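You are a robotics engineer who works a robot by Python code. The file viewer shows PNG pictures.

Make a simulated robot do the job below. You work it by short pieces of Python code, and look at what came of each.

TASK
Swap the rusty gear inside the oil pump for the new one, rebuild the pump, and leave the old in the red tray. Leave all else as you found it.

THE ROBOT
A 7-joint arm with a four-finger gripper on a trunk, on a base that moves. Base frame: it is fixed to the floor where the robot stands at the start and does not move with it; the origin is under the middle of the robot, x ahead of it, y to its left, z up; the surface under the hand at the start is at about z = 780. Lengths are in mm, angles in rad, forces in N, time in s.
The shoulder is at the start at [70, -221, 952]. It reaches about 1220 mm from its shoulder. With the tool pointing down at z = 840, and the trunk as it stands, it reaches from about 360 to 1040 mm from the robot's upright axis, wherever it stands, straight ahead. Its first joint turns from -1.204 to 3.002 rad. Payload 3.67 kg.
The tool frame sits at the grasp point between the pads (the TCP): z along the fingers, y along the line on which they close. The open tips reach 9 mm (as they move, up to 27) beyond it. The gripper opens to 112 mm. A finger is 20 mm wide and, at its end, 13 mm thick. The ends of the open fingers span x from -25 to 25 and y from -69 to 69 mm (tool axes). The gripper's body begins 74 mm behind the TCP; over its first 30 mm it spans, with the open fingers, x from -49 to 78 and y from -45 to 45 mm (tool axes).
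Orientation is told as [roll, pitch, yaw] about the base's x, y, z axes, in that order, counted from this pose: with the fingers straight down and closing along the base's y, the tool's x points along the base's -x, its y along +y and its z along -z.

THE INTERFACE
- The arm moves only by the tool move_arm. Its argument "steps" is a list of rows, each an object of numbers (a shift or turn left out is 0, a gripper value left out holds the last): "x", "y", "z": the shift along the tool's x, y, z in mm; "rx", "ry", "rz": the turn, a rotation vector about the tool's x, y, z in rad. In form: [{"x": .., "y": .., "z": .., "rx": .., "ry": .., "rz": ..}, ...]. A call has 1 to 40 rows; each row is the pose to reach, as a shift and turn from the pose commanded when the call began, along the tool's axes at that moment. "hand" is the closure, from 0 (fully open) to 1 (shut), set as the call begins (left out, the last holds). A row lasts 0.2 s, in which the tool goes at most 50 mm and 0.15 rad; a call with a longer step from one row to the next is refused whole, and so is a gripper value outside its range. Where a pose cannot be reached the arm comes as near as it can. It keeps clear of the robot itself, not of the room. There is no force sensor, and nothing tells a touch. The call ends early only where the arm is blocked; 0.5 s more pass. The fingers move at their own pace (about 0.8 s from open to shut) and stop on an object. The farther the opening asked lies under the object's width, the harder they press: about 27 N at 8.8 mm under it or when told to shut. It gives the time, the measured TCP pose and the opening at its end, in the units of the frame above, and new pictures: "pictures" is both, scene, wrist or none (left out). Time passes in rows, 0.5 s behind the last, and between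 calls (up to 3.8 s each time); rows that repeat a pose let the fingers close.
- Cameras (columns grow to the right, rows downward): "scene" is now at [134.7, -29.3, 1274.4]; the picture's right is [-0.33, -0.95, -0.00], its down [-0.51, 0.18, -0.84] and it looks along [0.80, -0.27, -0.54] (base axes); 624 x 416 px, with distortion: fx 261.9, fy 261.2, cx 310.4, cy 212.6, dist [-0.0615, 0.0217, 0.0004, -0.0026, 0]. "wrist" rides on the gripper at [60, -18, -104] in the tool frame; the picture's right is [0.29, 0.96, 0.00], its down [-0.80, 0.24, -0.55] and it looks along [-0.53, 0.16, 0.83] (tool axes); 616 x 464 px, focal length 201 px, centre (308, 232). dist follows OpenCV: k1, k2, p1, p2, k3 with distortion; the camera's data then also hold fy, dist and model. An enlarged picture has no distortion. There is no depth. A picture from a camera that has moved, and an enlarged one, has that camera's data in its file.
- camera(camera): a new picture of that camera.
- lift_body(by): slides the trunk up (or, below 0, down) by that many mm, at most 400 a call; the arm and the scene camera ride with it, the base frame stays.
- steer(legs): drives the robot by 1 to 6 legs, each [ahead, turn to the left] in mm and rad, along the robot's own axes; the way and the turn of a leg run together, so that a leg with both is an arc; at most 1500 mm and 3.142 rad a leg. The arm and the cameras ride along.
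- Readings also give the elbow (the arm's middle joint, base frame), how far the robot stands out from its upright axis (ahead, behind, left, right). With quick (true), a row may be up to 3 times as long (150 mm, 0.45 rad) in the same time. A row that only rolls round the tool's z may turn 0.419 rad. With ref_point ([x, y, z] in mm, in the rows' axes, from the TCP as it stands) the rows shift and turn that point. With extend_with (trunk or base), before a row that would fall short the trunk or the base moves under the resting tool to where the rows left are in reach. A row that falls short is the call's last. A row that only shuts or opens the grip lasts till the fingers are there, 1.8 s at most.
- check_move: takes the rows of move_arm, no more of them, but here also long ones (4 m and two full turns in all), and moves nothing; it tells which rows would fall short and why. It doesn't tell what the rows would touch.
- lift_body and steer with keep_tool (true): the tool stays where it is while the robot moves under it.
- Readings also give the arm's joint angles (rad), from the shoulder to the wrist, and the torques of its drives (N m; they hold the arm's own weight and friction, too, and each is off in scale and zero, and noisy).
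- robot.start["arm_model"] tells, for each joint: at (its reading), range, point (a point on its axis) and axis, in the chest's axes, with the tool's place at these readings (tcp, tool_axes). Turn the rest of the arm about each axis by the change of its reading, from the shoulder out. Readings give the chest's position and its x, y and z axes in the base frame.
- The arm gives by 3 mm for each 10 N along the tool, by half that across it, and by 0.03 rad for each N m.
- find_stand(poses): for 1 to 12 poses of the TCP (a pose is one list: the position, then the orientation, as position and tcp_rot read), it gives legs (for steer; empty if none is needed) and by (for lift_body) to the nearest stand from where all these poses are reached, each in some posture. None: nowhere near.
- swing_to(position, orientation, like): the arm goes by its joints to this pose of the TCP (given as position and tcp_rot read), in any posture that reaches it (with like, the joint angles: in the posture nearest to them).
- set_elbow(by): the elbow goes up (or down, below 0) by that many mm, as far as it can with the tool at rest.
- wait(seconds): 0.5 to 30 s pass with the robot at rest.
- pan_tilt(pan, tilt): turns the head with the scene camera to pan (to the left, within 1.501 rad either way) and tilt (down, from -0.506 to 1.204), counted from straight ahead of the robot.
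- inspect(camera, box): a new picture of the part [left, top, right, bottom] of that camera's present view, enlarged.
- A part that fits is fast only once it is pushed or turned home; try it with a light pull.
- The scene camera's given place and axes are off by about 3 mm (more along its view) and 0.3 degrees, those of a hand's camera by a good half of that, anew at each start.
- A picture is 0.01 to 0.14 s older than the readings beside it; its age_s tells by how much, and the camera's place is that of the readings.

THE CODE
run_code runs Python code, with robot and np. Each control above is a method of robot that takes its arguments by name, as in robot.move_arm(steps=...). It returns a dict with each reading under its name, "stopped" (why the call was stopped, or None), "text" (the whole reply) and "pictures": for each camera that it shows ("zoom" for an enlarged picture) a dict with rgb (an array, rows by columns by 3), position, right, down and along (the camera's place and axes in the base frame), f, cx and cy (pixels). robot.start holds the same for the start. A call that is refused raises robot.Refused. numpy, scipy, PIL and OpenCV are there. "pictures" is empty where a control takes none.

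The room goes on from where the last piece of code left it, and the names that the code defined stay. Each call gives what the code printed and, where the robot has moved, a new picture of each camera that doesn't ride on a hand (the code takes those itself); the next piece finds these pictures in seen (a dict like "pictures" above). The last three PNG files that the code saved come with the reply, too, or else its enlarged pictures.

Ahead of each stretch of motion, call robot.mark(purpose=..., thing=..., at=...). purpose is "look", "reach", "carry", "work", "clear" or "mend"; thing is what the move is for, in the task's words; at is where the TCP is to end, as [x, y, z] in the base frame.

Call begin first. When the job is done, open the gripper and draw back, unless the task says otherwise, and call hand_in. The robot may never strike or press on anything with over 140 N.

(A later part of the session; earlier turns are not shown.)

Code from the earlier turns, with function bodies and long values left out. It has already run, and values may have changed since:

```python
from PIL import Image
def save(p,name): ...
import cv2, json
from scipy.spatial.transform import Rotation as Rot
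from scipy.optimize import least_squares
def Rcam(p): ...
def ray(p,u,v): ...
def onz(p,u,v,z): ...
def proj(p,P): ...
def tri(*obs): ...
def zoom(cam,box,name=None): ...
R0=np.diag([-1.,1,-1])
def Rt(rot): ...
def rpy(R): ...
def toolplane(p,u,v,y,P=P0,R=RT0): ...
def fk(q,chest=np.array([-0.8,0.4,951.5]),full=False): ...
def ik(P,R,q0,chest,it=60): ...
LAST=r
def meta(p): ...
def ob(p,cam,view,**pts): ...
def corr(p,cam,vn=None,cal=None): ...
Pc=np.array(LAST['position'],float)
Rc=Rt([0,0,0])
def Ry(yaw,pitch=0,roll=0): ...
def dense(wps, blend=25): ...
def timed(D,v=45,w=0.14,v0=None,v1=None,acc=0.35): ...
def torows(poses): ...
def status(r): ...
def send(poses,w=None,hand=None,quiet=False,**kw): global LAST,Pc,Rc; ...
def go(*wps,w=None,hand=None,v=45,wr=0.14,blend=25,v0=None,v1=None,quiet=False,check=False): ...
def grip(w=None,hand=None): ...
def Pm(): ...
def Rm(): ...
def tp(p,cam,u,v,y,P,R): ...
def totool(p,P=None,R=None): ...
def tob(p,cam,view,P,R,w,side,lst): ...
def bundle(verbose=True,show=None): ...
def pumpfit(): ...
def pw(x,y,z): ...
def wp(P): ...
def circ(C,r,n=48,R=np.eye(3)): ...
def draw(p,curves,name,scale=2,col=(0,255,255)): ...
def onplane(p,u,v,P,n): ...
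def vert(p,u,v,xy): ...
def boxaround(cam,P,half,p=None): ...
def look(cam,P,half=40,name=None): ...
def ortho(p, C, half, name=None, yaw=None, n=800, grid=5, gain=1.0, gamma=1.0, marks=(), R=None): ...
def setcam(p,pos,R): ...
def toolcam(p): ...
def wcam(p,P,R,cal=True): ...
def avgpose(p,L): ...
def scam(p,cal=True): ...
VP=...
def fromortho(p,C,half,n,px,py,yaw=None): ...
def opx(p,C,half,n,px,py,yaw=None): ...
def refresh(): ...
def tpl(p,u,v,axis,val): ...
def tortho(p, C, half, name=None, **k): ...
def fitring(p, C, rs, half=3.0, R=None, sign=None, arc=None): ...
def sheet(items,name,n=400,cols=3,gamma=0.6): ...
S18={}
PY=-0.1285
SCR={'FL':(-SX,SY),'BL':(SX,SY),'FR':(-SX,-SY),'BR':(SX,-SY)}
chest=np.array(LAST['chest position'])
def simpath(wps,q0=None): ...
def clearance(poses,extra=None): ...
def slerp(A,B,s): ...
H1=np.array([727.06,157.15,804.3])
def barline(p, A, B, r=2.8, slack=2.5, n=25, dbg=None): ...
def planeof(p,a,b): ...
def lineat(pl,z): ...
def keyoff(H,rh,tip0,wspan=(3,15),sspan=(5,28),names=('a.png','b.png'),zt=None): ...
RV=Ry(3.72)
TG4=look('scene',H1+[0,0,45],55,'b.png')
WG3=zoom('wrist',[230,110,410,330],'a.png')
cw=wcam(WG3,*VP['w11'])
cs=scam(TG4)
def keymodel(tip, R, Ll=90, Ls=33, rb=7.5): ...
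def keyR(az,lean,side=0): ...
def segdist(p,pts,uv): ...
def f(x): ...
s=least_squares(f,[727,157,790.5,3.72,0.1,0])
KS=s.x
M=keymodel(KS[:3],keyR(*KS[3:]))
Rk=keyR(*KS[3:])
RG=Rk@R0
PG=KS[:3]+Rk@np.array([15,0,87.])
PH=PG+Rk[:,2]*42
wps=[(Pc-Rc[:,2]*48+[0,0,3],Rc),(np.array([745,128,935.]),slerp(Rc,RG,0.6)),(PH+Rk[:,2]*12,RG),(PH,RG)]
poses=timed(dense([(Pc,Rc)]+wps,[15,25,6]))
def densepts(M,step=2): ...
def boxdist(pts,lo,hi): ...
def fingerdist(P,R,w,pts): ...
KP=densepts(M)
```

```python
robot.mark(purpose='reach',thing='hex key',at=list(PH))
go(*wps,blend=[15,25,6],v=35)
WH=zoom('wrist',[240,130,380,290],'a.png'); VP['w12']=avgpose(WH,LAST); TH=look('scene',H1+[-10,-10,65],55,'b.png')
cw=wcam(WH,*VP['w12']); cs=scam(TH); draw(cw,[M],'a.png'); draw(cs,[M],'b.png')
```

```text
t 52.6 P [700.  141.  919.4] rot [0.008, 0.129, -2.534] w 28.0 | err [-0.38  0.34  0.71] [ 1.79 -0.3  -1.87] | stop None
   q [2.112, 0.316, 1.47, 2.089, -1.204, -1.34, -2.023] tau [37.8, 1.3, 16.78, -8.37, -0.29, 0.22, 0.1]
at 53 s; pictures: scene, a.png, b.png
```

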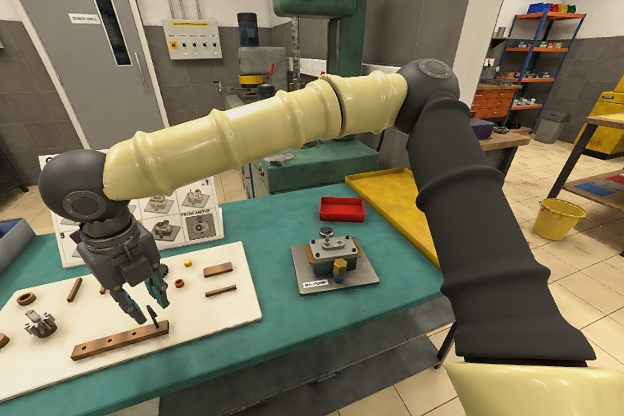

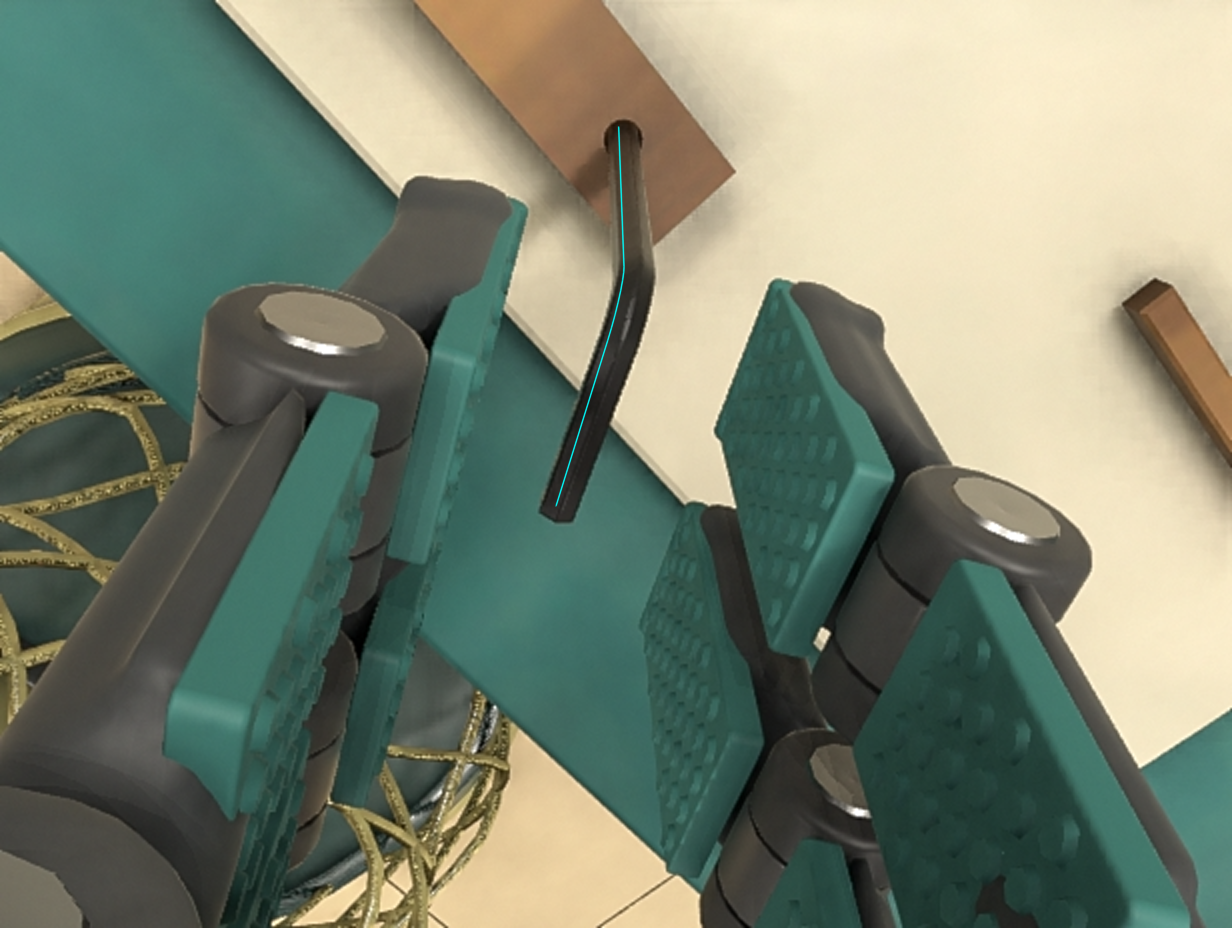

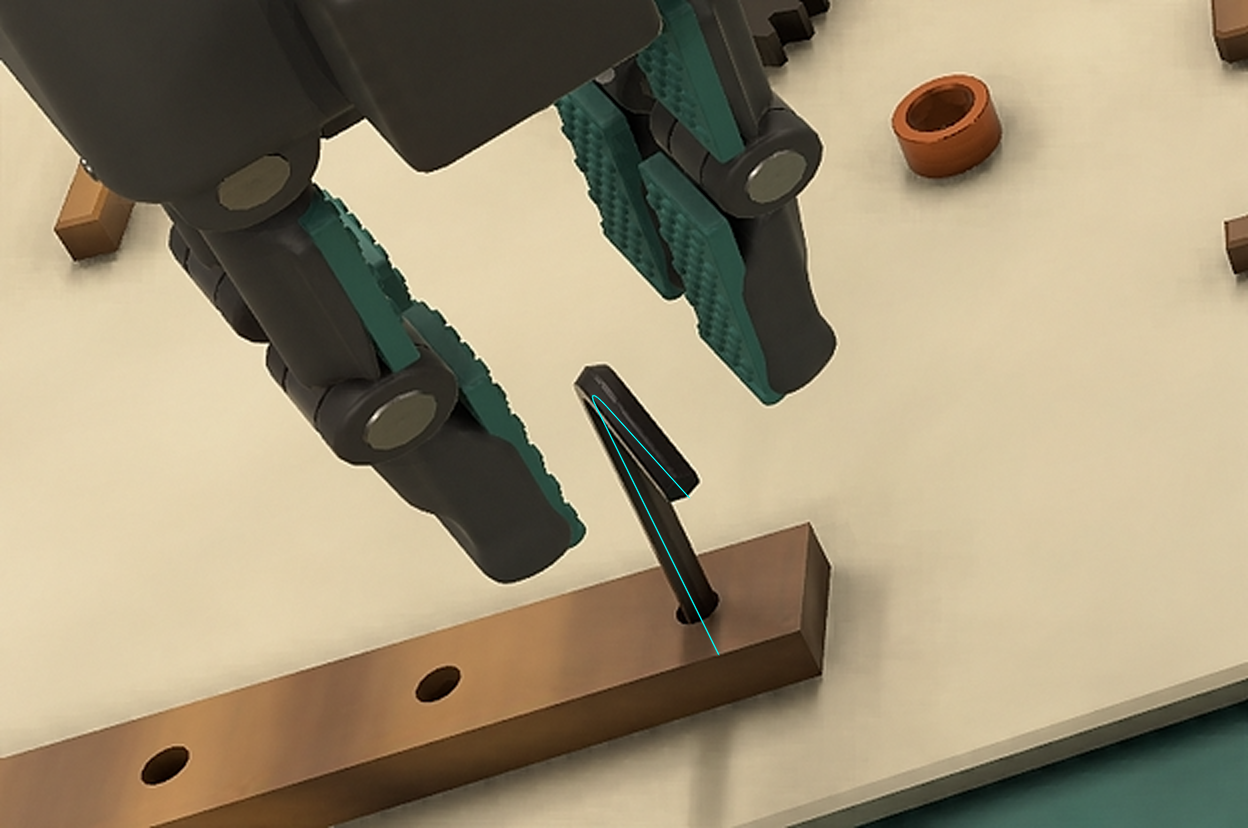

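```python
def f(x):
    M=keymodel(x[:3],keyR(*x[3:]))
    res=[segdist(cw,M,np.array(uv,float)) for uv in [(312,75),(316,125),(309,170),(299,200),(283,245)]]+[segdist(cs,M,np.array(uv,float)) for uv in [(347,298),(330,260),(320,213)]]
    res+=list(proj(cs,M[-1])[0]-[342,245])+list(proj(cw,M[-1])[0]-[279,254]); res+=[(x[2]-792.5)/0.7]
    Rk=keyR(*x[3:]); m=x[:3]+Rk[:,2]*6; res+=list((m[:2]-[727.2,157.3])/0.3)
    return res
s=least_squares(f,KS); print(s.x[:3],s.x[3:]*1000,s.fun); KS2=s.x
Rk=keyR(*KS2[3:]); RG=Rk@R0; PG=KS2[:3]+Rk@np.array([15,0,87.]); print(PG,rpy(RG)*1000,VP['w12'][0]-Pc)
robot.mark(purpose='reach',thing='hex key',at=list(PG))
go((PG,RG),v=15)
grip(hand=1)
WI=zoom('wrist',[260,130,360,230],'a.png'); VP['w13']=avgpose(WI,LAST); TI=look('scene',H1+[-10,-10,45],45,'b.png')
```

```text
[727.67 157.63 794.01] [3711.63  133.12   -8.81] [ 0.23  1.05  0.48 -0.38 -0.76  0.15  0.5  -1.45  1.72 -0.1   0.15 -0.68  2.16 -0.57 -0.47]
[705.85 142.73 878.25] [   -8.81   133.12 -2571.56] [0.33 0.26 0.57]
t 54.4 P [706.8 143.6 878.5] rot [-0.01, 0.138, -2.574] w 28.0 | err [0.95 0.87 0.25] [ 3.63 -3.48 -2.28] | stop None
   q [2.073, 0.309, 1.417, 2.114, -1.276, -1.278, -1.96] tau [39.59, 1.76, 16.86, -7.61, -0.32, 0.21, -0.05]
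t 54.9 P [706.5 143.9 877.5] rot [-0.008, 0.133, -2.574] w 5.3 | err [ 0.65  1.17 -0.75] [-0.74 -0.33 -2.55] | stop None
   q [2.075, 0.307, 1.417, 2.11, -1.269, -1.281, -1.963] tau [37.81, 2.75, 15.99, -7.58, -0.39, 0.13, 0.03]
at 55 s; pictures: scene, a.png, b.png
```

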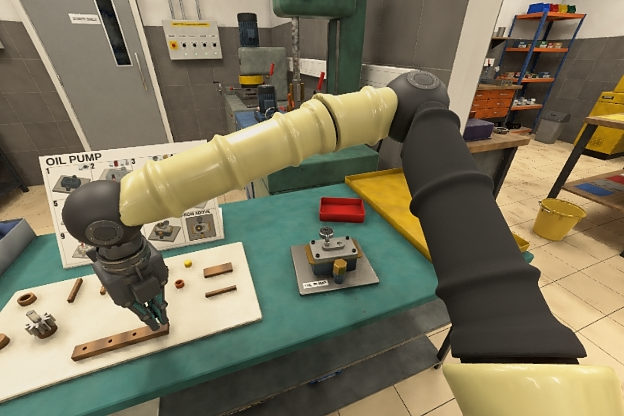

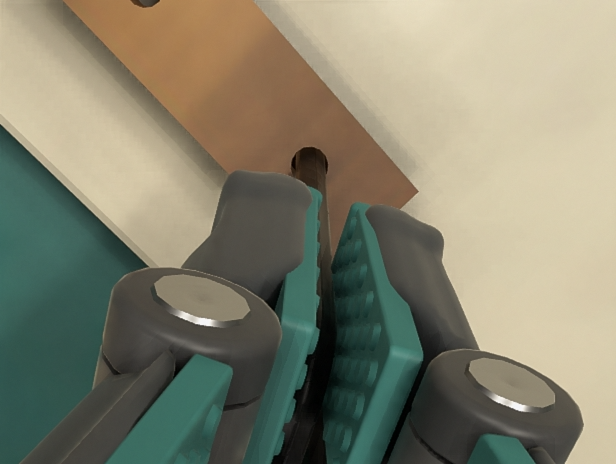

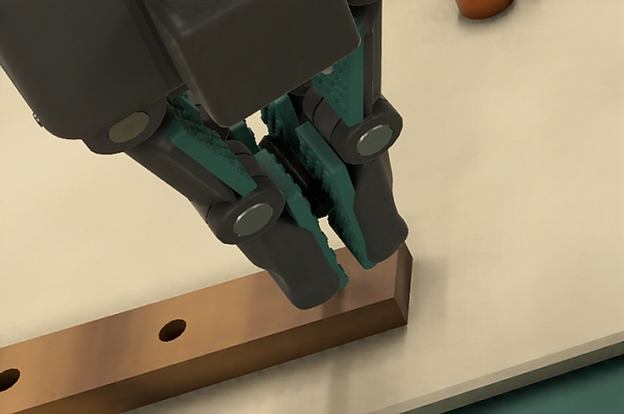

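```python
def torows(poses):
    rows=[]; prev=np.zeros(3)
    for P,R in poses:
        d=Rc.T@(P-Pc); rv=Rot.from_matrix(Rc.T@R).as_rotvec(); m=np.linalg.norm(rv)
        if m>1e-9:
            c=[rv*(1+k*2*np.pi/m) for k in(-1,0,1)]; rv=min(c,key=lambda v:np.linalg.norm(v-prev))
        prev=rv; rows.append(dict(x=float(d[0]),y=float(d[1]),z=float(d[2]),rx=float(rv[0]),ry=float(rv[1]),rz=float(rv[2])))
    return rows
KT=np.array([15.,0,87]); KR=np.eye(3)   # key tip and key axes in the tool frame
def kpose(tip,yaw):
    R=Ry(yaw)@KR.T; return (np.array(tip,float)-R@KT,R)
def simposes(poses,q0=None):
    q=np.array(LAST['joint angles'] if q0 is None else q0); out=[]
    for P,R in poses:
        q,e=ik(P,R,q,chest); out.append(np.r_[q,e])
    return np.array(out)
tip0=Pc+Rc@KT
pre=[kpose(tip0+(pw(*SCR['FL'],870)-tip0)*s+[0,0,60*(1-s)],3.71+(PY-np.pi/3-3.71)*s) for s in np.linspace(0,1,25)]
o=simposes(pre); print(o[::6]); q=o[-1,:7]
for k in ('FL','BL','BR','FR'):
    ys=np.linspace(PY-np.pi/3,PY+4*np.pi/3,21)
    o=simposes([kpose(pw(*SCR[k],851),y) for y in np.r_[ys,ys[::-1]]],q); print(k); print(o[[0,10,20,41]]); q=o[-1,:7]
```

```text
[[ 2.11  0.28  1.47  1.97 -1.07 -1.43 -2.08  0.  ]
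 [ 2.3   0.39  1.26  2.04 -0.95 -1.3  -1.03  0.  ]
 [ 2.51  0.45  0.98  2.07 -0.83 -1.18 -0.06  0.  ]
 [ 2.73  0.46  0.63  2.08 -0.69 -1.08  0.83  0.  ]
 [ 2.92  0.35  0.25  2.1  -0.47 -0.97  1.65  0.  ]]
FL
[[ 2.9   0.34  0.24  2.11 -0.49 -0.92  1.66  0.  ]
 [ 2.58  0.76  0.8   2.12 -0.96 -1.29 -0.45  0.  ]
 [ 2.3   0.96  1.17  2.15 -1.12 -1.54 -2.96  0.  ]
 [ 2.88  0.41  0.3   2.11 -0.57 -0.97  1.74  0.  ]]
BL
[[ 2.8   0.4   0.31  2.   -0.57 -1.    1.7   0.  ]
 [ 2.49  0.75  0.85  2.   -1.   -1.33 -0.5   0.  ]
 [ 2.15  0.94  1.29  2.03 -1.18 -1.61 -3.    0.01]
 [ 2.65  0.66  0.6   2.   -0.87 -1.2   1.96  0.  ]]
BR
[[ 2.73  0.81  0.5   2.   -0.94 -1.27  1.86  0.  ]
 [ 2.45  0.97  0.92  2.02 -1.11 -1.49 -0.57  0.  ]
 [ 1.86  1.12  1.66  2.04 -1.29 -1.82 -3.    0.09]
 [ 1.9   1.1   1.61  2.01 -1.29 -1.8   2.12  0.  ]]
FR
[[ 1.91  1.15  1.63  2.12 -1.25 -1.81  2.19  0.  ]
 [ 1.77  1.1   1.8   2.14 -1.27 -1.86 -0.35  0.  ]
 [ 1.62  1.14  1.98  2.16 -1.29 -1.94 -2.99  0.  ]
 [ 1.91  1.15  1.63  2.12 -1.25 -1.81  2.19  0.  ]]
at 55 s; pictures: none, as the robot has not moved
```

```python
Y0=PY-2*np.pi/3; Y1=PY+np.pi
def sm(s): s=np.clip(s,0,1); return s*s*(3-2*s)
robot.mark(purpose='carry',thing='hex key',at=list(kpose(pw(*SCR['FL'],866),Y0)[0]))
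up=-Rc[:,2]; tipA=Pc+Rc@KT; RA=Rc.copy()
poses=[(Pc+up*d,Rc) for d in (2,6,12,21,33)]
tipB=tipA+up*33; tipC=pw(*SCR['FL'],866); N=21
D=dense([(tipB,RA),(tipB+[0,0,70],RA),(tipC+[0,0,32],RA),(tipC,RA)],[35,25]); DP=np.array([d[0] for d in D]); S=np.r_[0,np.cumsum(np.linalg.norm(np.diff(DP,axis=0),axis=1))]
yA=3.7116; tilt=Ry(yA).T@RA
def prof(N,a=0.22):
    v=np.minimum(1,np.minimum((np.arange(N)+0.7)/(a*N),(N-np.arange(N)-0.3)/(a*N))); return np.cumsum(v)/v.sum()
v=np.minimum(1,np.minimum(0.55+np.arange(N)*0.15,(N-np.arange(N)-0.6)/6.5)); sp=np.cumsum(v)/v.sum()
for s,sy in zip(sp,np.r_[prof(N-2,0.17),1,1]):
    tip=np.array([np.interp(s*S[-1],S,DP[:,i]) for i in range(3)]); R=Ry(yA+(Y0-yA)*sy)@slerp(tilt,np.eye(3),sm(s*2.5)); poses.append((tip-R@KT,R))
print([round(Rot.from_matrix(b_[1]@a_[1].T).magnitude(),2) for a_,b_ in zip(poses[:-1],poses[1:])]); print([round(np.linalg.norm(b_[0]-a_[0])) for a_,b_ in zip(poses[:-1],poses[1:])])
print(simposes(poses)[-1]); print(robot.check_move(steps=torows(poses))['text'])
try: send(poses)
except robot.Refused as e: print('refused',e)
```

```text
[0.0, 0.0, 0.0, 0.0, 0.08, 0.19, 0.31, 0.37, 0.37, 0.37, 0.37, 0.37, 0.37, 0.37, 0.37, 0.37, 0.37, 0.37, 0.37, 0.37, 0.31, 0.19, 0.08, 0.0, 0.0]
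[4, 6, 9, 12, 15, 20, 23, 21, 23, 26, 28, 29, 30, 31, 32, 32, 31, 30, 28, 23, 17, 13, 10, 6, 2]
[ 2.96  0.26  0.19  2.13 -0.37 -0.91  2.6   0.  ]
every row is in reach
refused row 7 steps farther than a row can; nothing moved
at 55 s; pictures: scene
```

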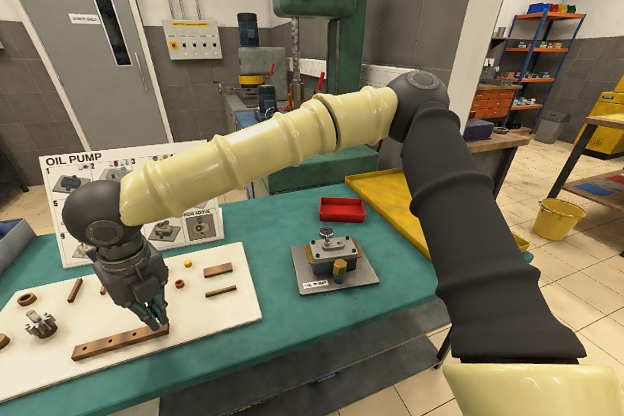

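```python
send(poses,quick=True)
WJ=robot.camera(camera='wrist')['pictures']['wrist']; WJ1=look('wrist',pw(*SCR['FL'],860),25,'a.png'); TJ=look('scene',pw(*SCR['FL'],880),36,'b.png'); VP['w14']=avgpose(WJ1,LAST); save(WJ,'c.png')
```

```text
t 60.4 P [ 772.8 -215.4  950.5] rot [-0.002, 0.002, -2.223] w 5.3 | err [ 0.72 -0.27 -2.5 ] [ 2.8   0.38 -0.1 ] | stop None
   q [2.946, 0.333, 0.236, 2.133, -0.456, -0.937, 2.684] tau [25.43, -8.5, 6.2, -13.56, -0.09, 0.1, -0.08]
at 60 s; pictures: scene, a.png, b.png, c.png
```

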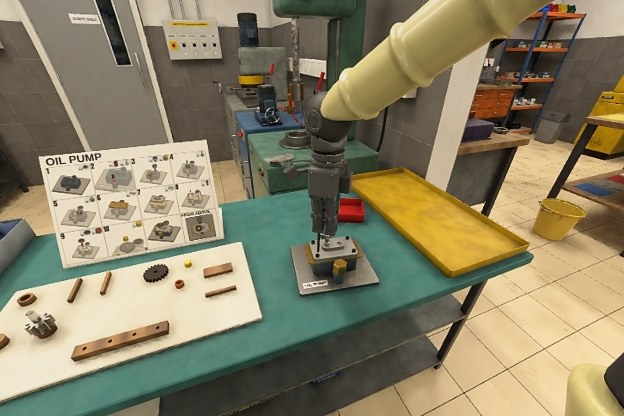

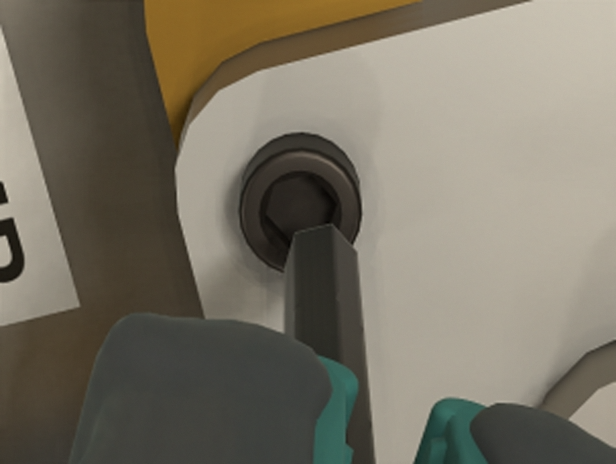

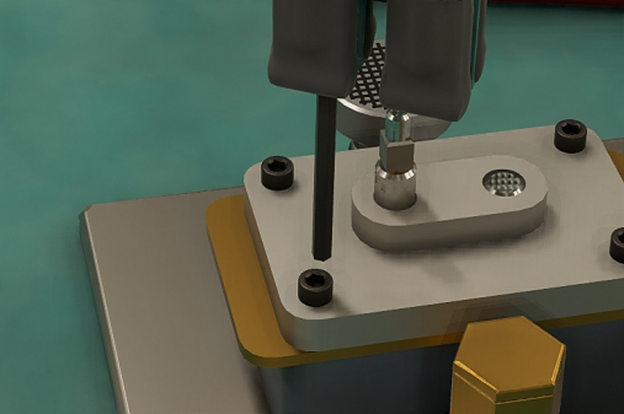

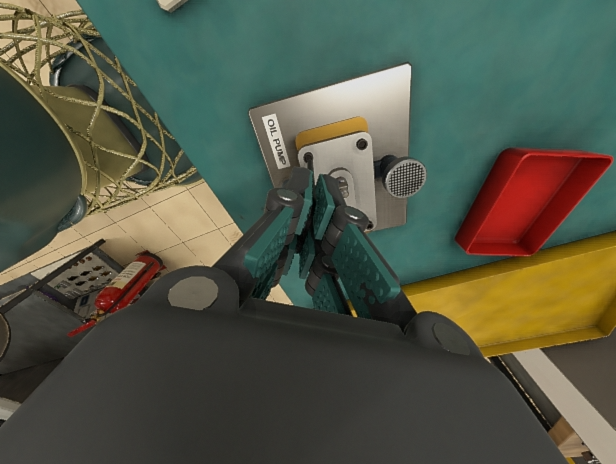

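```python
def hexpts(C,R,r=2.887,a0=0): 
    t=a0+np.arange(7)*np.pi/3; return np.array(C)+(R@np.stack([r*np.cos(t),r*np.sin(t),0*t])).T
def wpose(P,R,feats,sp=0.5,sr=0.0012):
    # refine the tool pose from (picture, pixel, world point) triples
    def f(x):
        R2=Rot.from_rotvec(x[3:]).as_matrix()@R; res=[]
        for p,uv,X in feats: res+=list((proj(wcam(p,P+x[:3],R2),X)[0]-uv)/(p['f']/2000))
        return np.r_[res,x[:3]/sp,x[3:]/sr]
    s=least_squares(f,np.zeros(6),x_scale=[1,1,1,.003,.003,.003]); return P+s.x[:3],Rot.from_rotvec(s.x[3:]).as_matrix()@R,s
SZ=854.6
SW={k:fitring(scam(S18[k]),pw(*SCR[k],SZ),[4.72],arc=(-100,100)) for k in SCR}; print({k:wp(v) for k,v in SW.items()})
P,R=VP['w14']; feats=[]; items=[]
for k in ('FL','BL','BR'):
    z=WJ1 if k=='FL' else look('wrist',pw(*SCR[k],SZ),25); c=wcam(z,P,R); X=fitring(c,pw(*SCR[k],SZ),[4.72,3.25]); print(k,wp(X)); items.append((c,pw(*SCR[k],SZ),8,[circ(X,4.72)]))
    if k!='BR': feats.append((z,proj(c,X)[0],pw(*SCR[k],SZ)))
sheet(items,'c.png')
P2,R2,s=wpose(P,R,feats); print(s.x[:3],s.x[3:]*1000,s.fun)
TJ2=look('scene',pw(*SCR['FL'],885),26); cs=scam(TJ2); t=P2+R2@KT
ls=barline(cs,t+[0,0,22],t+[0,0,52]); cw=wcam(WJ1,P2,R2)
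def f(x):
    tip=P2+R2@x[:3]; Rk=R2@Rot.from_rotvec([x[3],x[4],x[5]]).as_matrix(); Hx=hexpts(tip,Rk); U=proj(cw,Hx)
    res=list((U[5]-[295,232])/1.5)+list((U[0]-[332,224])/1.5)+list((U[1]-[356,251])/1.5)
    ax=np.array([tip,tip-Rk[:,2]*60]); res+=[segdist(cs,ax,np.array(uv))/0.7 for uv in ls[:2]]
    res+=list((proj(scam(TJ),tip)[0]-[322,255.5])/1.0)
    res+=[segdist(cw,np.array([Hx[1],Hx[1]-Rk[:,2]*60]),np.array([374,460.]))/1.5,(x[1]+x[3]*(x[2]-10))/0.3]
    return res
s=least_squares(f,[15,0,87,0,0,0],x_scale=[1,1,1,.01,.01,.01]); print(s.x[:3],s.x[3:]*1000,s.fun)
tip=P2+R2@s.x[:3]; Rk=R2@Rot.from_rotvec(s.x[3:]).as_matrix(); Hx=hexpts(tip,Rk); print('tip',wp(tip),'axis',Rk[:,2]*1000)
cv=[Hx]+[np.array([h,h-Rk[:,2]*55]) for h in Hx[:6]]+[circ(pw(*SCR['FL'],SZ),4.72)]
draw(cw,cv,'a.png'); draw(cs,[Hx,np.array([tip,tip-Rk[:,2]*55]),circ(pw(*SCR['FL'],SZ),4.72)],'b.png'); KFIT=s.x
```

```text
{'FL': array([-25.82,  46.09, 854.6 ]), 'BL': array([ 26.22,  46.13, 854.6 ]), 'FR': array([-25.84, -46.07, 854.6 ]), 'BR': array([ 26.6 , -46.35, 854.6 ])}
FL [-27.32  47.01 854.6 ]
BL [ 24.58  47.15 854.6 ]
BR [ 24.66 -44.61 854.6 ]
[ 1.09 -1.03  0.5 ] [-0.56 -0.83 -0.65] [-0.14 -0.3   0.66  0.57  2.17 -2.05  0.99 -0.47 -0.69 -0.54]
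[13.37 -0.26 89.26] [-0.14 -6.59 18.62] [-0.43 -0.54 -0.39 -0.81  0.41  0.39 -1.65  0.48  0.51 -0.73  0.43 -0.91]
tip [-24.93  44.22 862.68] axis [  -3.11   -2.33 -999.99]
at 60 s; pictures: c.png, a.png, b.png
```

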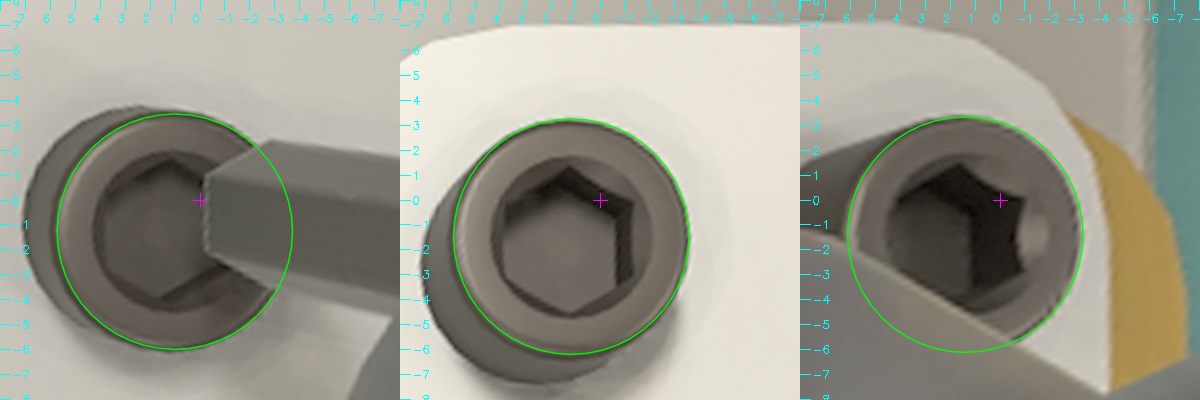

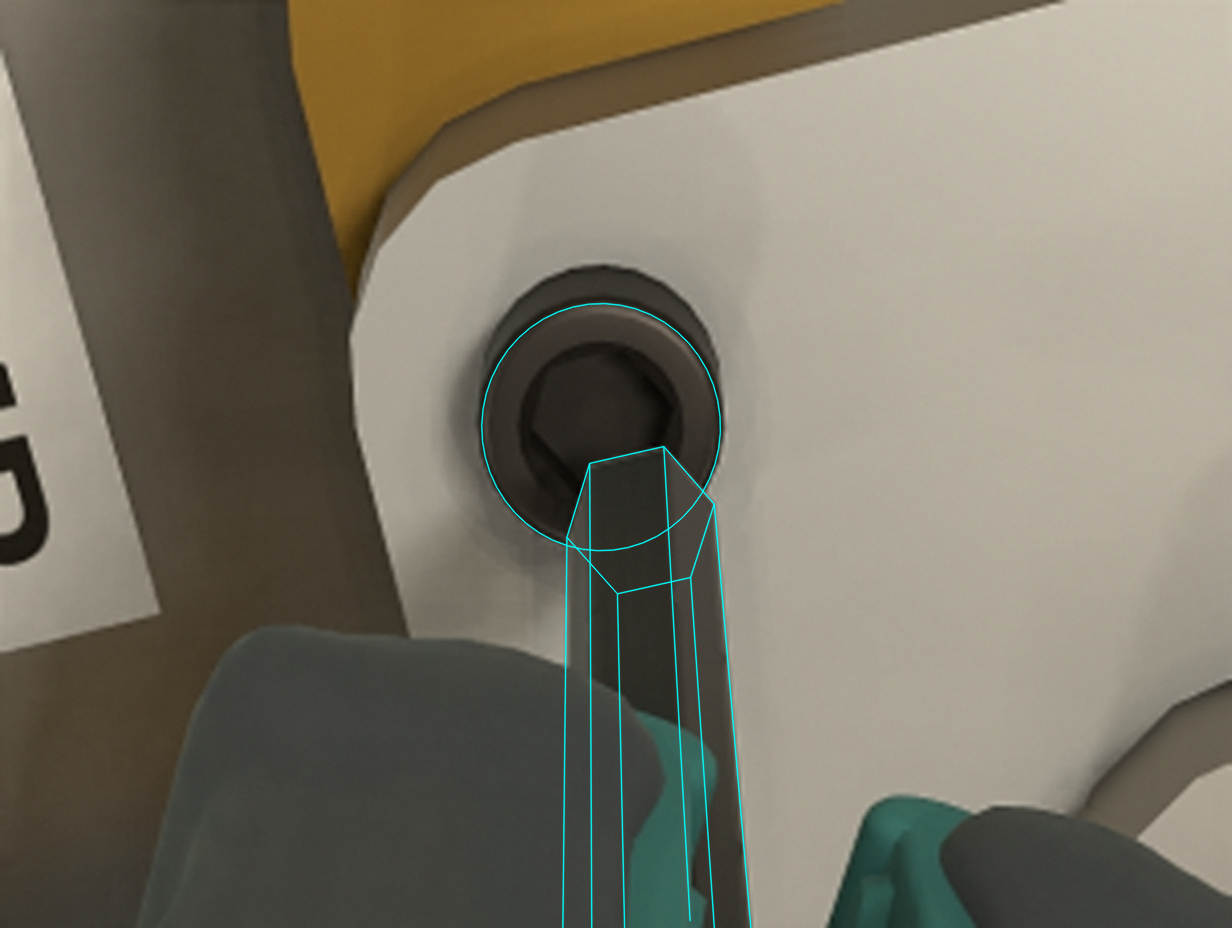

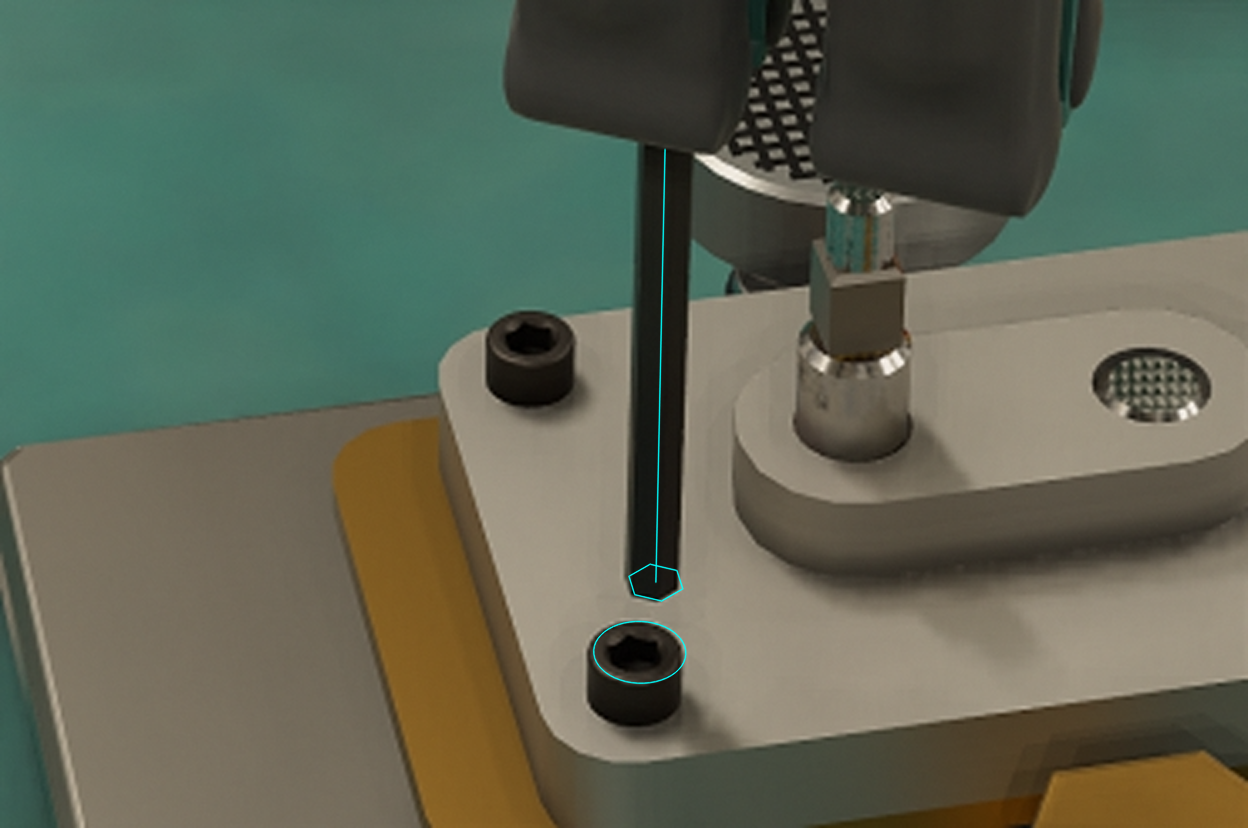

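```python
KT=KFIT[:3].copy(); KR=Rot.from_rotvec(KFIT[3:]).as_matrix(); KREF=WJ1
def ktip_cmd(): return Pc+Rc@KT
def pv(v): 
    c,s=np.cos(PY),np.sin(PY); return np.array([c*v[0]-s*v[1],s*v[0]+c*v[1],v[2] if len(v)>2 else 0])
def vp(v):
    c,s=np.cos(PY),np.sin(PY); return np.array([c*v[0]+s*v[1],-s*v[0]+c*v[1],v[2]])
KBOX=[282,146,332,184]
def meas(k,zs=None,names=('a.png',),arc=None,rs=(4.72,)):
    zs=SZ if zs is None else zs; C=pw(*SCR[k],zs)
    zw=zoom('wrist',KBOX); P,R=avgpose(zw,LAST); cw=wcam(zw,P,R); tip=P+R@KT
    Rr=R@R0   # frame whose +x points away from the camera side
    X=fitring(cw,C,list(rs),R=Rr,arc=(60,300) if arc is None else arc,half=2.5)
    zsn=look('scene',C+[0,0,8],22); cs=scam(zsn); Xs=fitring(cs,C-[0,0,5.5],[5.0],arc=(100,260),half=2.0)+[0,0,5.5]
    off=tip-X; t2=Xs+off; Rk=R@KR; Hx=hexpts(tip,Rk)
    ls=barline(cs,t2+[0,0,14],t2+[0,0,30]); n,d=planeof(cs,*ls[:2]); sres=(d-n@t2)*np.sign(n[1])
    print(k,'tip-socket (pump frame)',vp(off),'scene y resid %.2f'%sres,'cmd tip',wp(ktip_cmd()))
    draw(cw,[Hx[[5,0,1]],np.array([Hx[1],Hx[1]-Rk[:,2]*20]),circ(X,4.72),circ(tip-[0,0,off[2]],0.3)],'t1.bmp',scale=1); draw(cs,[hexpts(t2,Rk),circ(Xs-[0,0,5.5],5)],'t2.bmp',scale=1)
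    A=np.array(Image.open('t1.bmp')); B=np.array(Image.open('t2.bmp')); h=max(A.shape[0],B.shape[0])
    im=np.hstack([np.pad(A,((0,h-A.shape[0]),(0,0),(0,0))),np.pad(B,((0,h-B.shape[0]),(0,0),(0,0)))]); Image.fromarray((255*(im/255.)**0.7).astype(np.uint8)).save(names[0])
    global MW,MS; MW,MS=cw,cs
    return off
off=meas('FL')
robot.mark(purpose='reach',thing='front left screw',at=list(kpose(pw(*SCR['FL'],851),Y0)[0]))
go(kpose(ktip_cmd()-off+[0,0,1.8],Y0),v=4)
off=meas('FL',names=('b.png',))
```

```text
FL tip-socket (pump frame) [ 0.78 -3.25  7.57] scene y resid 1.00 cmd tip [-27.09  44.72 863.74]
t 61.5 P [ 772.5 -212.1  946. ] rot [-0.002, 0.005, -2.203] w 5.3 | err [ 0.93  0.32 -1.14] [-0.15  2.49  1.29] | stop None
   q [2.939, 0.33, 0.241, 2.14, -0.459, -0.925, 2.676] tau [25.29, -8.88, 6.36, -13.17, -0.05, 0.17, 0.01]
FL tip-socket (pump frame) [-0.03  0.64  2.27] scene y resid 1.66 cmd tip [-27.88  47.97 857.97]
at 62 s; pictures: scene, a.png, b.png
```

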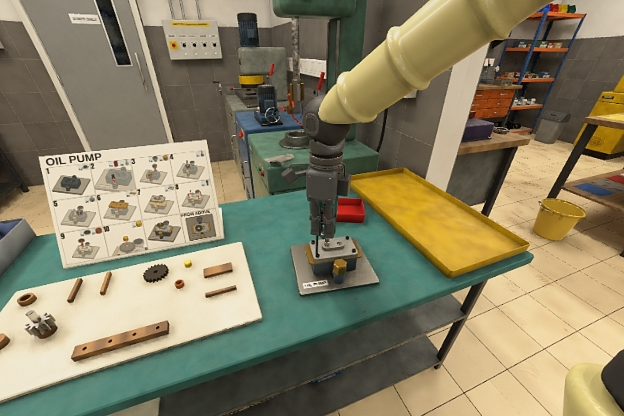

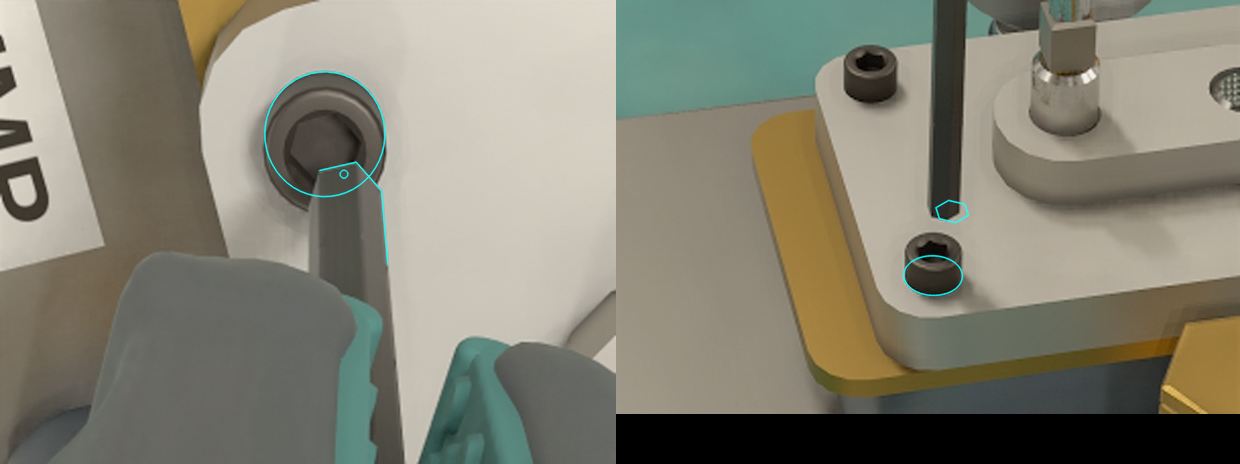

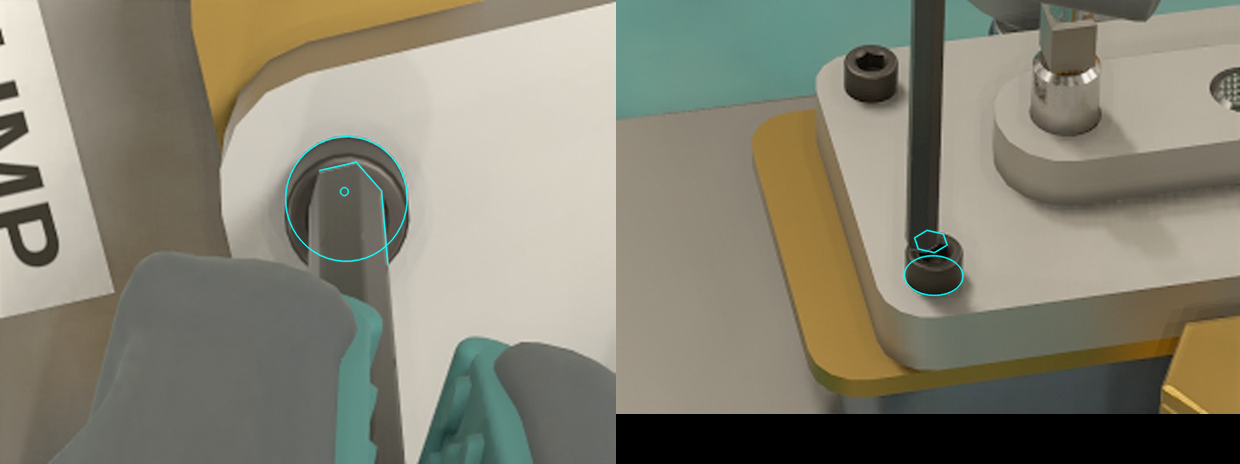

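```python
from scipy.spatial import ConvexHull
def hullpts(p,pts3,n=160):
    U=proj(p,pts3); h=U[ConvexHull(U).vertices]; h=np.vstack([h,h[:1]]); S=np.r_[0,np.cumsum(np.linalg.norm(np.diff(h,axis=0),axis=1))]
    s=np.linspace(0,S[-1],n,endpoint=False); Q=np.stack([np.interp(s,S,h[:,0]),np.interp(s,S,h[:,1])],1)
    T=np.roll(Q,-1,0)-np.roll(Q,1,0); N=np.stack([T[:,1],-T[:,0]],1); N/=np.linalg.norm(N,axis=1)[:,None]
    if ((Q-Q.mean(0))*N).sum()<0: N=-N
    return Q,N
def grads(p,sig=1.3):
    g=cv2.GaussianBlur(np.log(p['rgb'].astype(np.float32).mean(2)+20),(0,0),sig); return cv2.Sobel(g,cv2.CV_32F,1,0)/8,cv2.Sobel(g,cv2.CV_32F,0,1)/8
def polymask(p,polys,dil=9):
    m=np.zeros(p['rgb'].shape[:2],np.uint8)
    for pts in polys:
        U=proj(p,pts); cv2.fillConvexPoly(m,np.round(U[ConvexHull(U).vertices]).astype(np.int32),1)
    return cv2.dilate(m,np.ones((dil,dil),np.uint8))
def fitsil(p,C,model,mask=None,half=2.5,pol=1):
    # shift in xy of a convex body (points `model` about C) that best fits a dark outline
    gx,gy=grads(p); C=np.array(C,float)
    if mask is not None: gx=gx*(1-mask); gy=gy*(1-mask)
    for hh,stp in ((half,0.1),(0.2,0.02)):
        Q,N=hullpts(p,C+model); u0=proj(p,C)[0]; J=np.array([proj(p,C+[1,0,0])[0]-u0,proj(p,C+[0,1,0])[0]-u0])
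        g=np.arange(-hh,hh+1e-6,stp); D=np.stack([a.ravel() for a in np.meshgrid(g,g)],1); S=D@J
        mx=(Q[None,:,0]+S[:,None,0]).astype(np.float32); my=(Q[None,:,1]+S[:,None,1]).astype(np.float32)
        v=cv2.remap(gx,mx,my,cv2.INTER_LINEAR)*N[:,0]+cv2.remap(gy,mx,my,cv2.INTER_LINEAR)*N[:,1]
        v=v*pol if pol else np.abs(v)
        sc=(np.sign(v)*np.abs(v)**0.75).mean(1); k=np.argmax(sc); C=C+np.r_[D[k],0]
    return C,sc[k]
HEAD=np.vstack([circ([0,0,0],4.6),circ([0,0,-0.4],5.0),circ([0,0,-5.7],5.0),circ([0,0,-6],4.7)])
def outline(p,im,pts3,col=(0,255,255)):
    Q,_=hullpts(p,pts3); cv2.polylines(im,[np.round(Q*16).astype(np.int32)],True,col,1,cv2.LINE_AA,4)
def meas(k,zs=None,name='a.png',C=None):
    zs=SZ if zs is None else zs; C=pw(*SCR[k],zs) if C is None else C
    zw=zoom('wrist',KBOX); P,R=avgpose(zw,LAST); cw=wcam(zw,P,R); tip=P+R@KT; Rk=R@KR
    def keypts(t): 
        t=np.array(t,float); t=t-Rk[:,2]*max(0,(zs-t[2])); H=hexpts(t,Rk); return np.vstack([H,H-Rk[:,2]*60])
    fing=[P+np.array([[x,y,z] for x in(-25,25) for y in ys for z in(-20,27.5)],float)@R.T for ys in((-18,-2),(2,18))]
    X,s1=fitsil(cw,C,HEAD,polymask(cw,[keypts(tip)]+fing,11))
    zsn=look('scene',C+[0,0,8],22); cs=scam(zsn); off=tip-X
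    Xs,s2=fitsil(cs,C,HEAD,polymask(cs,[keypts(C+off)],13),half=1.5)
    t2=Xs+off; Hx=hexpts(tip,Rk)
    ls=barline(cs,t2+[0,0,12],t2+[0,0,30]); n,d=planeof(cs,*ls[:2]); sres=(d-n@t2)*np.sign(n[1])
    print(k,'tip-socket (pump frame)',vp(off),'scene y resid %.2f'%sres,'cmd tip',wp(ktip_cmd()),'scene head',wp(Xs),'q %.3f %.3f'%(s1,s2))
    A=(255*(zw['rgb']/255.)**0.7).astype(np.uint8); B=(255*(zsn['rgb']/255.)**0.7).astype(np.uint8)
    outline(cw,A,X+HEAD); outline(cw,A,keypts(tip),(0,255,0)); outline(cs,B,Xs+HEAD); outline(cs,B,keypts(t2),(0,255,0))
    h=max(A.shape[0],B.shape[0]); Image.fromarray(np.hstack([np.pad(A,((0,h-A.shape[0]),(0,0),(0,0))),np.pad(B,((0,h-B.shape[0]),(0,0),(0,0)))])).save(name)
    global MW,MS,SRES; MW,MS,SRES=cw,cs,sres
    return off
off=meas('FL')
```

```text
FL tip-socket (pump frame) [0.35 2.19 2.28] scene y resid 0.05 cmd tip [-27.88  47.97 857.97] scene head [-25.84  46.41 854.6 ] q 0.180 0.245
at 62 s; pictures: a.png
```

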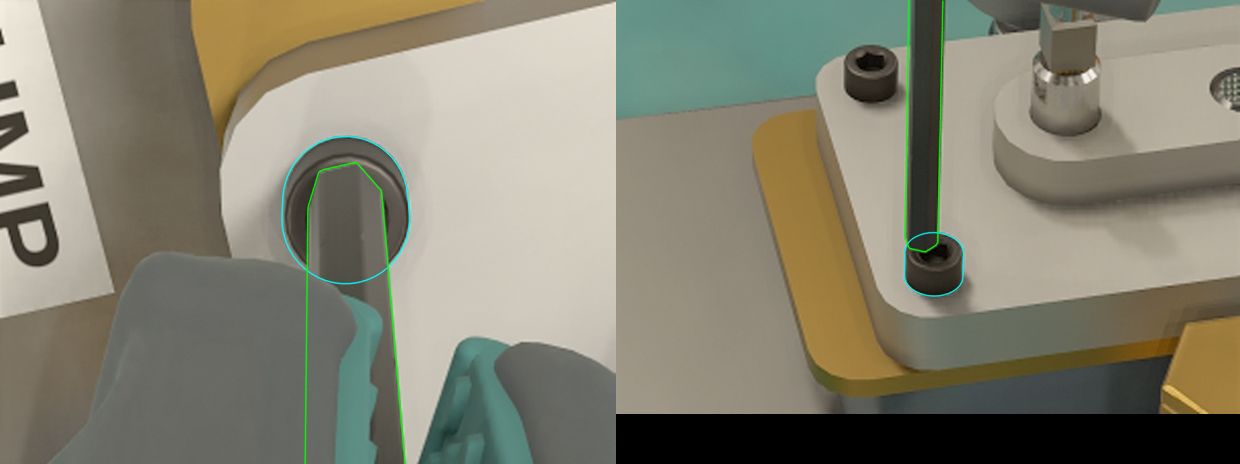

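```python
go(kpose(ktip_cmd()-off+[0,0,1.0],Y0),v=3)
off=meas('FL')
```

```text
t 62.5 P [ 770.6 -215.2  944.9] rot [-0.002, 0.005, -2.203] w 5.3 | err [-0.35 -0.65 -0.96] [-0.15  2.49  1.29] | stop None
   q [2.941, 0.332, 0.236, 2.143, -0.461, -0.923, 2.674] tau [23.99, -7.74, 6.35, -13.87, -0.13, 0.24, -0.05]
FL tip-socket (pump frame) [-0.89  0.15  1.18] scene y resid -0.18 cmd tip [-28.22  45.78 856.68] scene head [-25.87  46.29 854.6 ] q 0.190 0.251
at 63 s; pictures: scene, a.png
```

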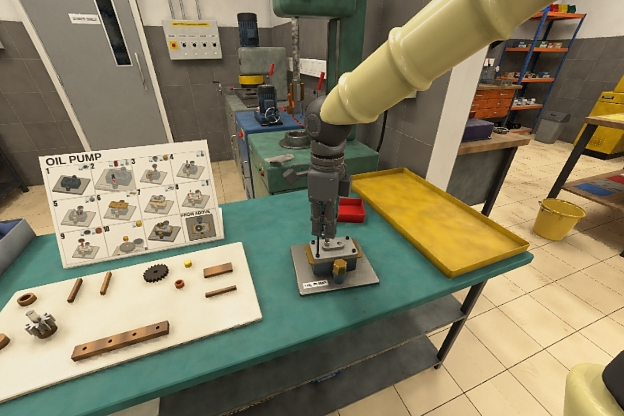

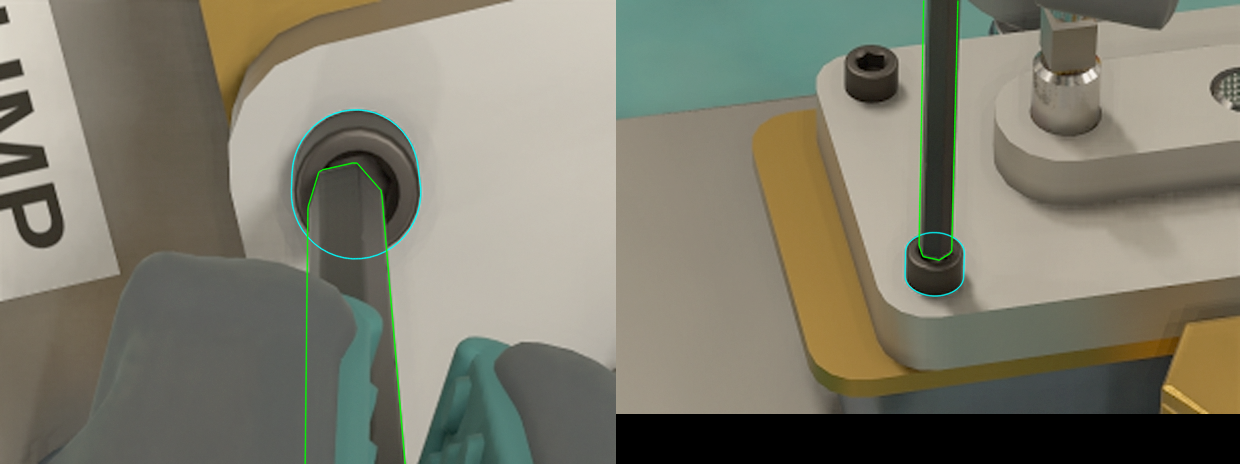

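```python
t0=ktip_cmd()+pv([0.8,-0.05,0])
send([kpose(t0+[0,0,dz],Y0) for dz in (0,-0.8,-1.6,-2.6,-3.6,-4.6)])
off=meas('FL')
```

```text
t 64.0 P [ 772.3 -214.   940. ] rot [-0.004, 0.007, -2.203] w 5.3 | err [ 0.56  0.7  -1.26] [2.65 2.92 1.31] | stop None
   q [2.936, 0.332, 0.232, 2.145, -0.461, -0.913, 2.67] tau [25.07, -7.87, 6.16, -13.12, -0.24, 0.17, -0.02]
FL tip-socket (pump frame) [ 0.04 -0.06 -2.94] scene y resid -0.24 cmd tip [-27.42  45.73 852.08] scene head [-25.9   46.26 854.6 ] q 0.182 0.250
at 64 s; pictures: scene, a.png
```

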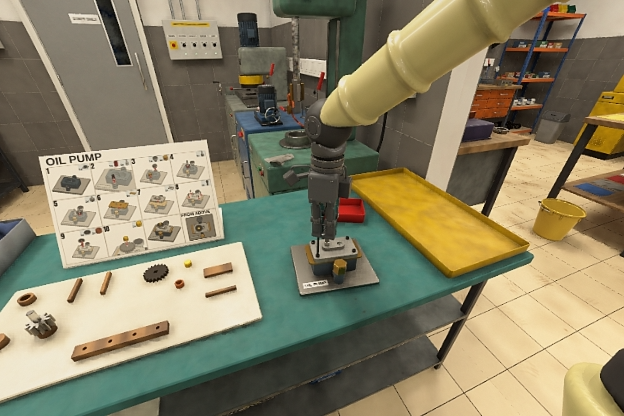

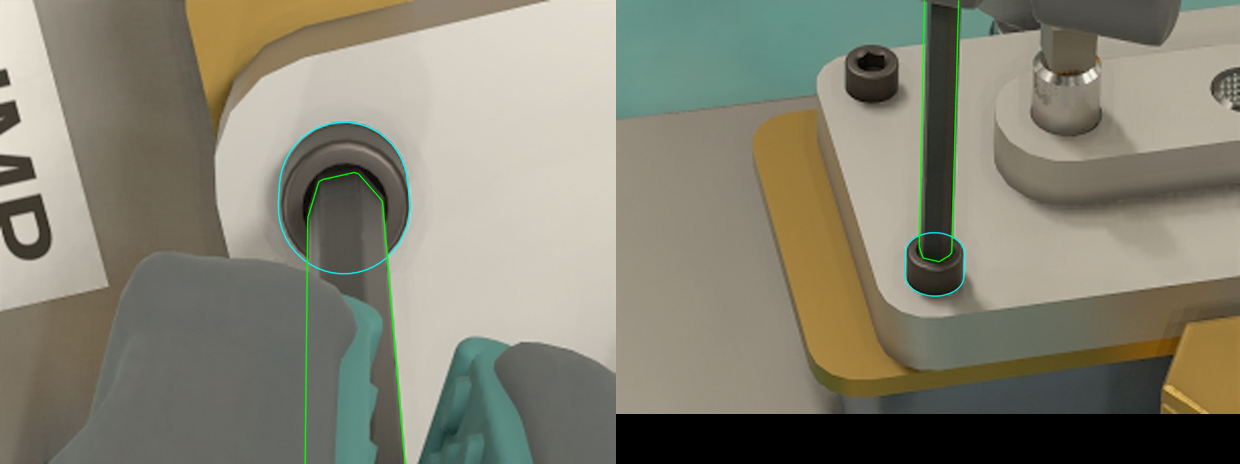

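```python
robot.mark(purpose='work',thing='front left screw',at=list(Pc))
t0=ktip_cmd()+pv([0.2,0,-1.0])
send([kpose(t0,Y0+a_) for a_ in (0,0.04,0.1,0.17,0.25,0.35)])
off=meas('FL'); look('scene',pw(*SCR['FL'],885),45,'b.png'); zoom('wrist',[250,130,370,260],'c.png');
```

```text
t 65.7 P [ 776.7 -217.   940.8] rot [0.0, 0.008, -1.851] w 5.3 | err [ 0.37 -0.2   0.54] [ 1.33 -0.47  3.28] | stop None
   q [2.902, 0.424, 0.298, 2.136, -0.572, -0.962, 2.419] tau [23.53, -10.3, 7.81, -12.72, -0.19, 0.22, -0.02]
FL tip-socket (pump frame) [ 0.16  0.03 -3.3 ] scene y resid -0.03 cmd tip [-27.22  45.73 851.08] scene head [-25.7   46.25 854.6 ] q 0.188 0.249
at 66 s; pictures: scene, a.png, b.png, c.png
```

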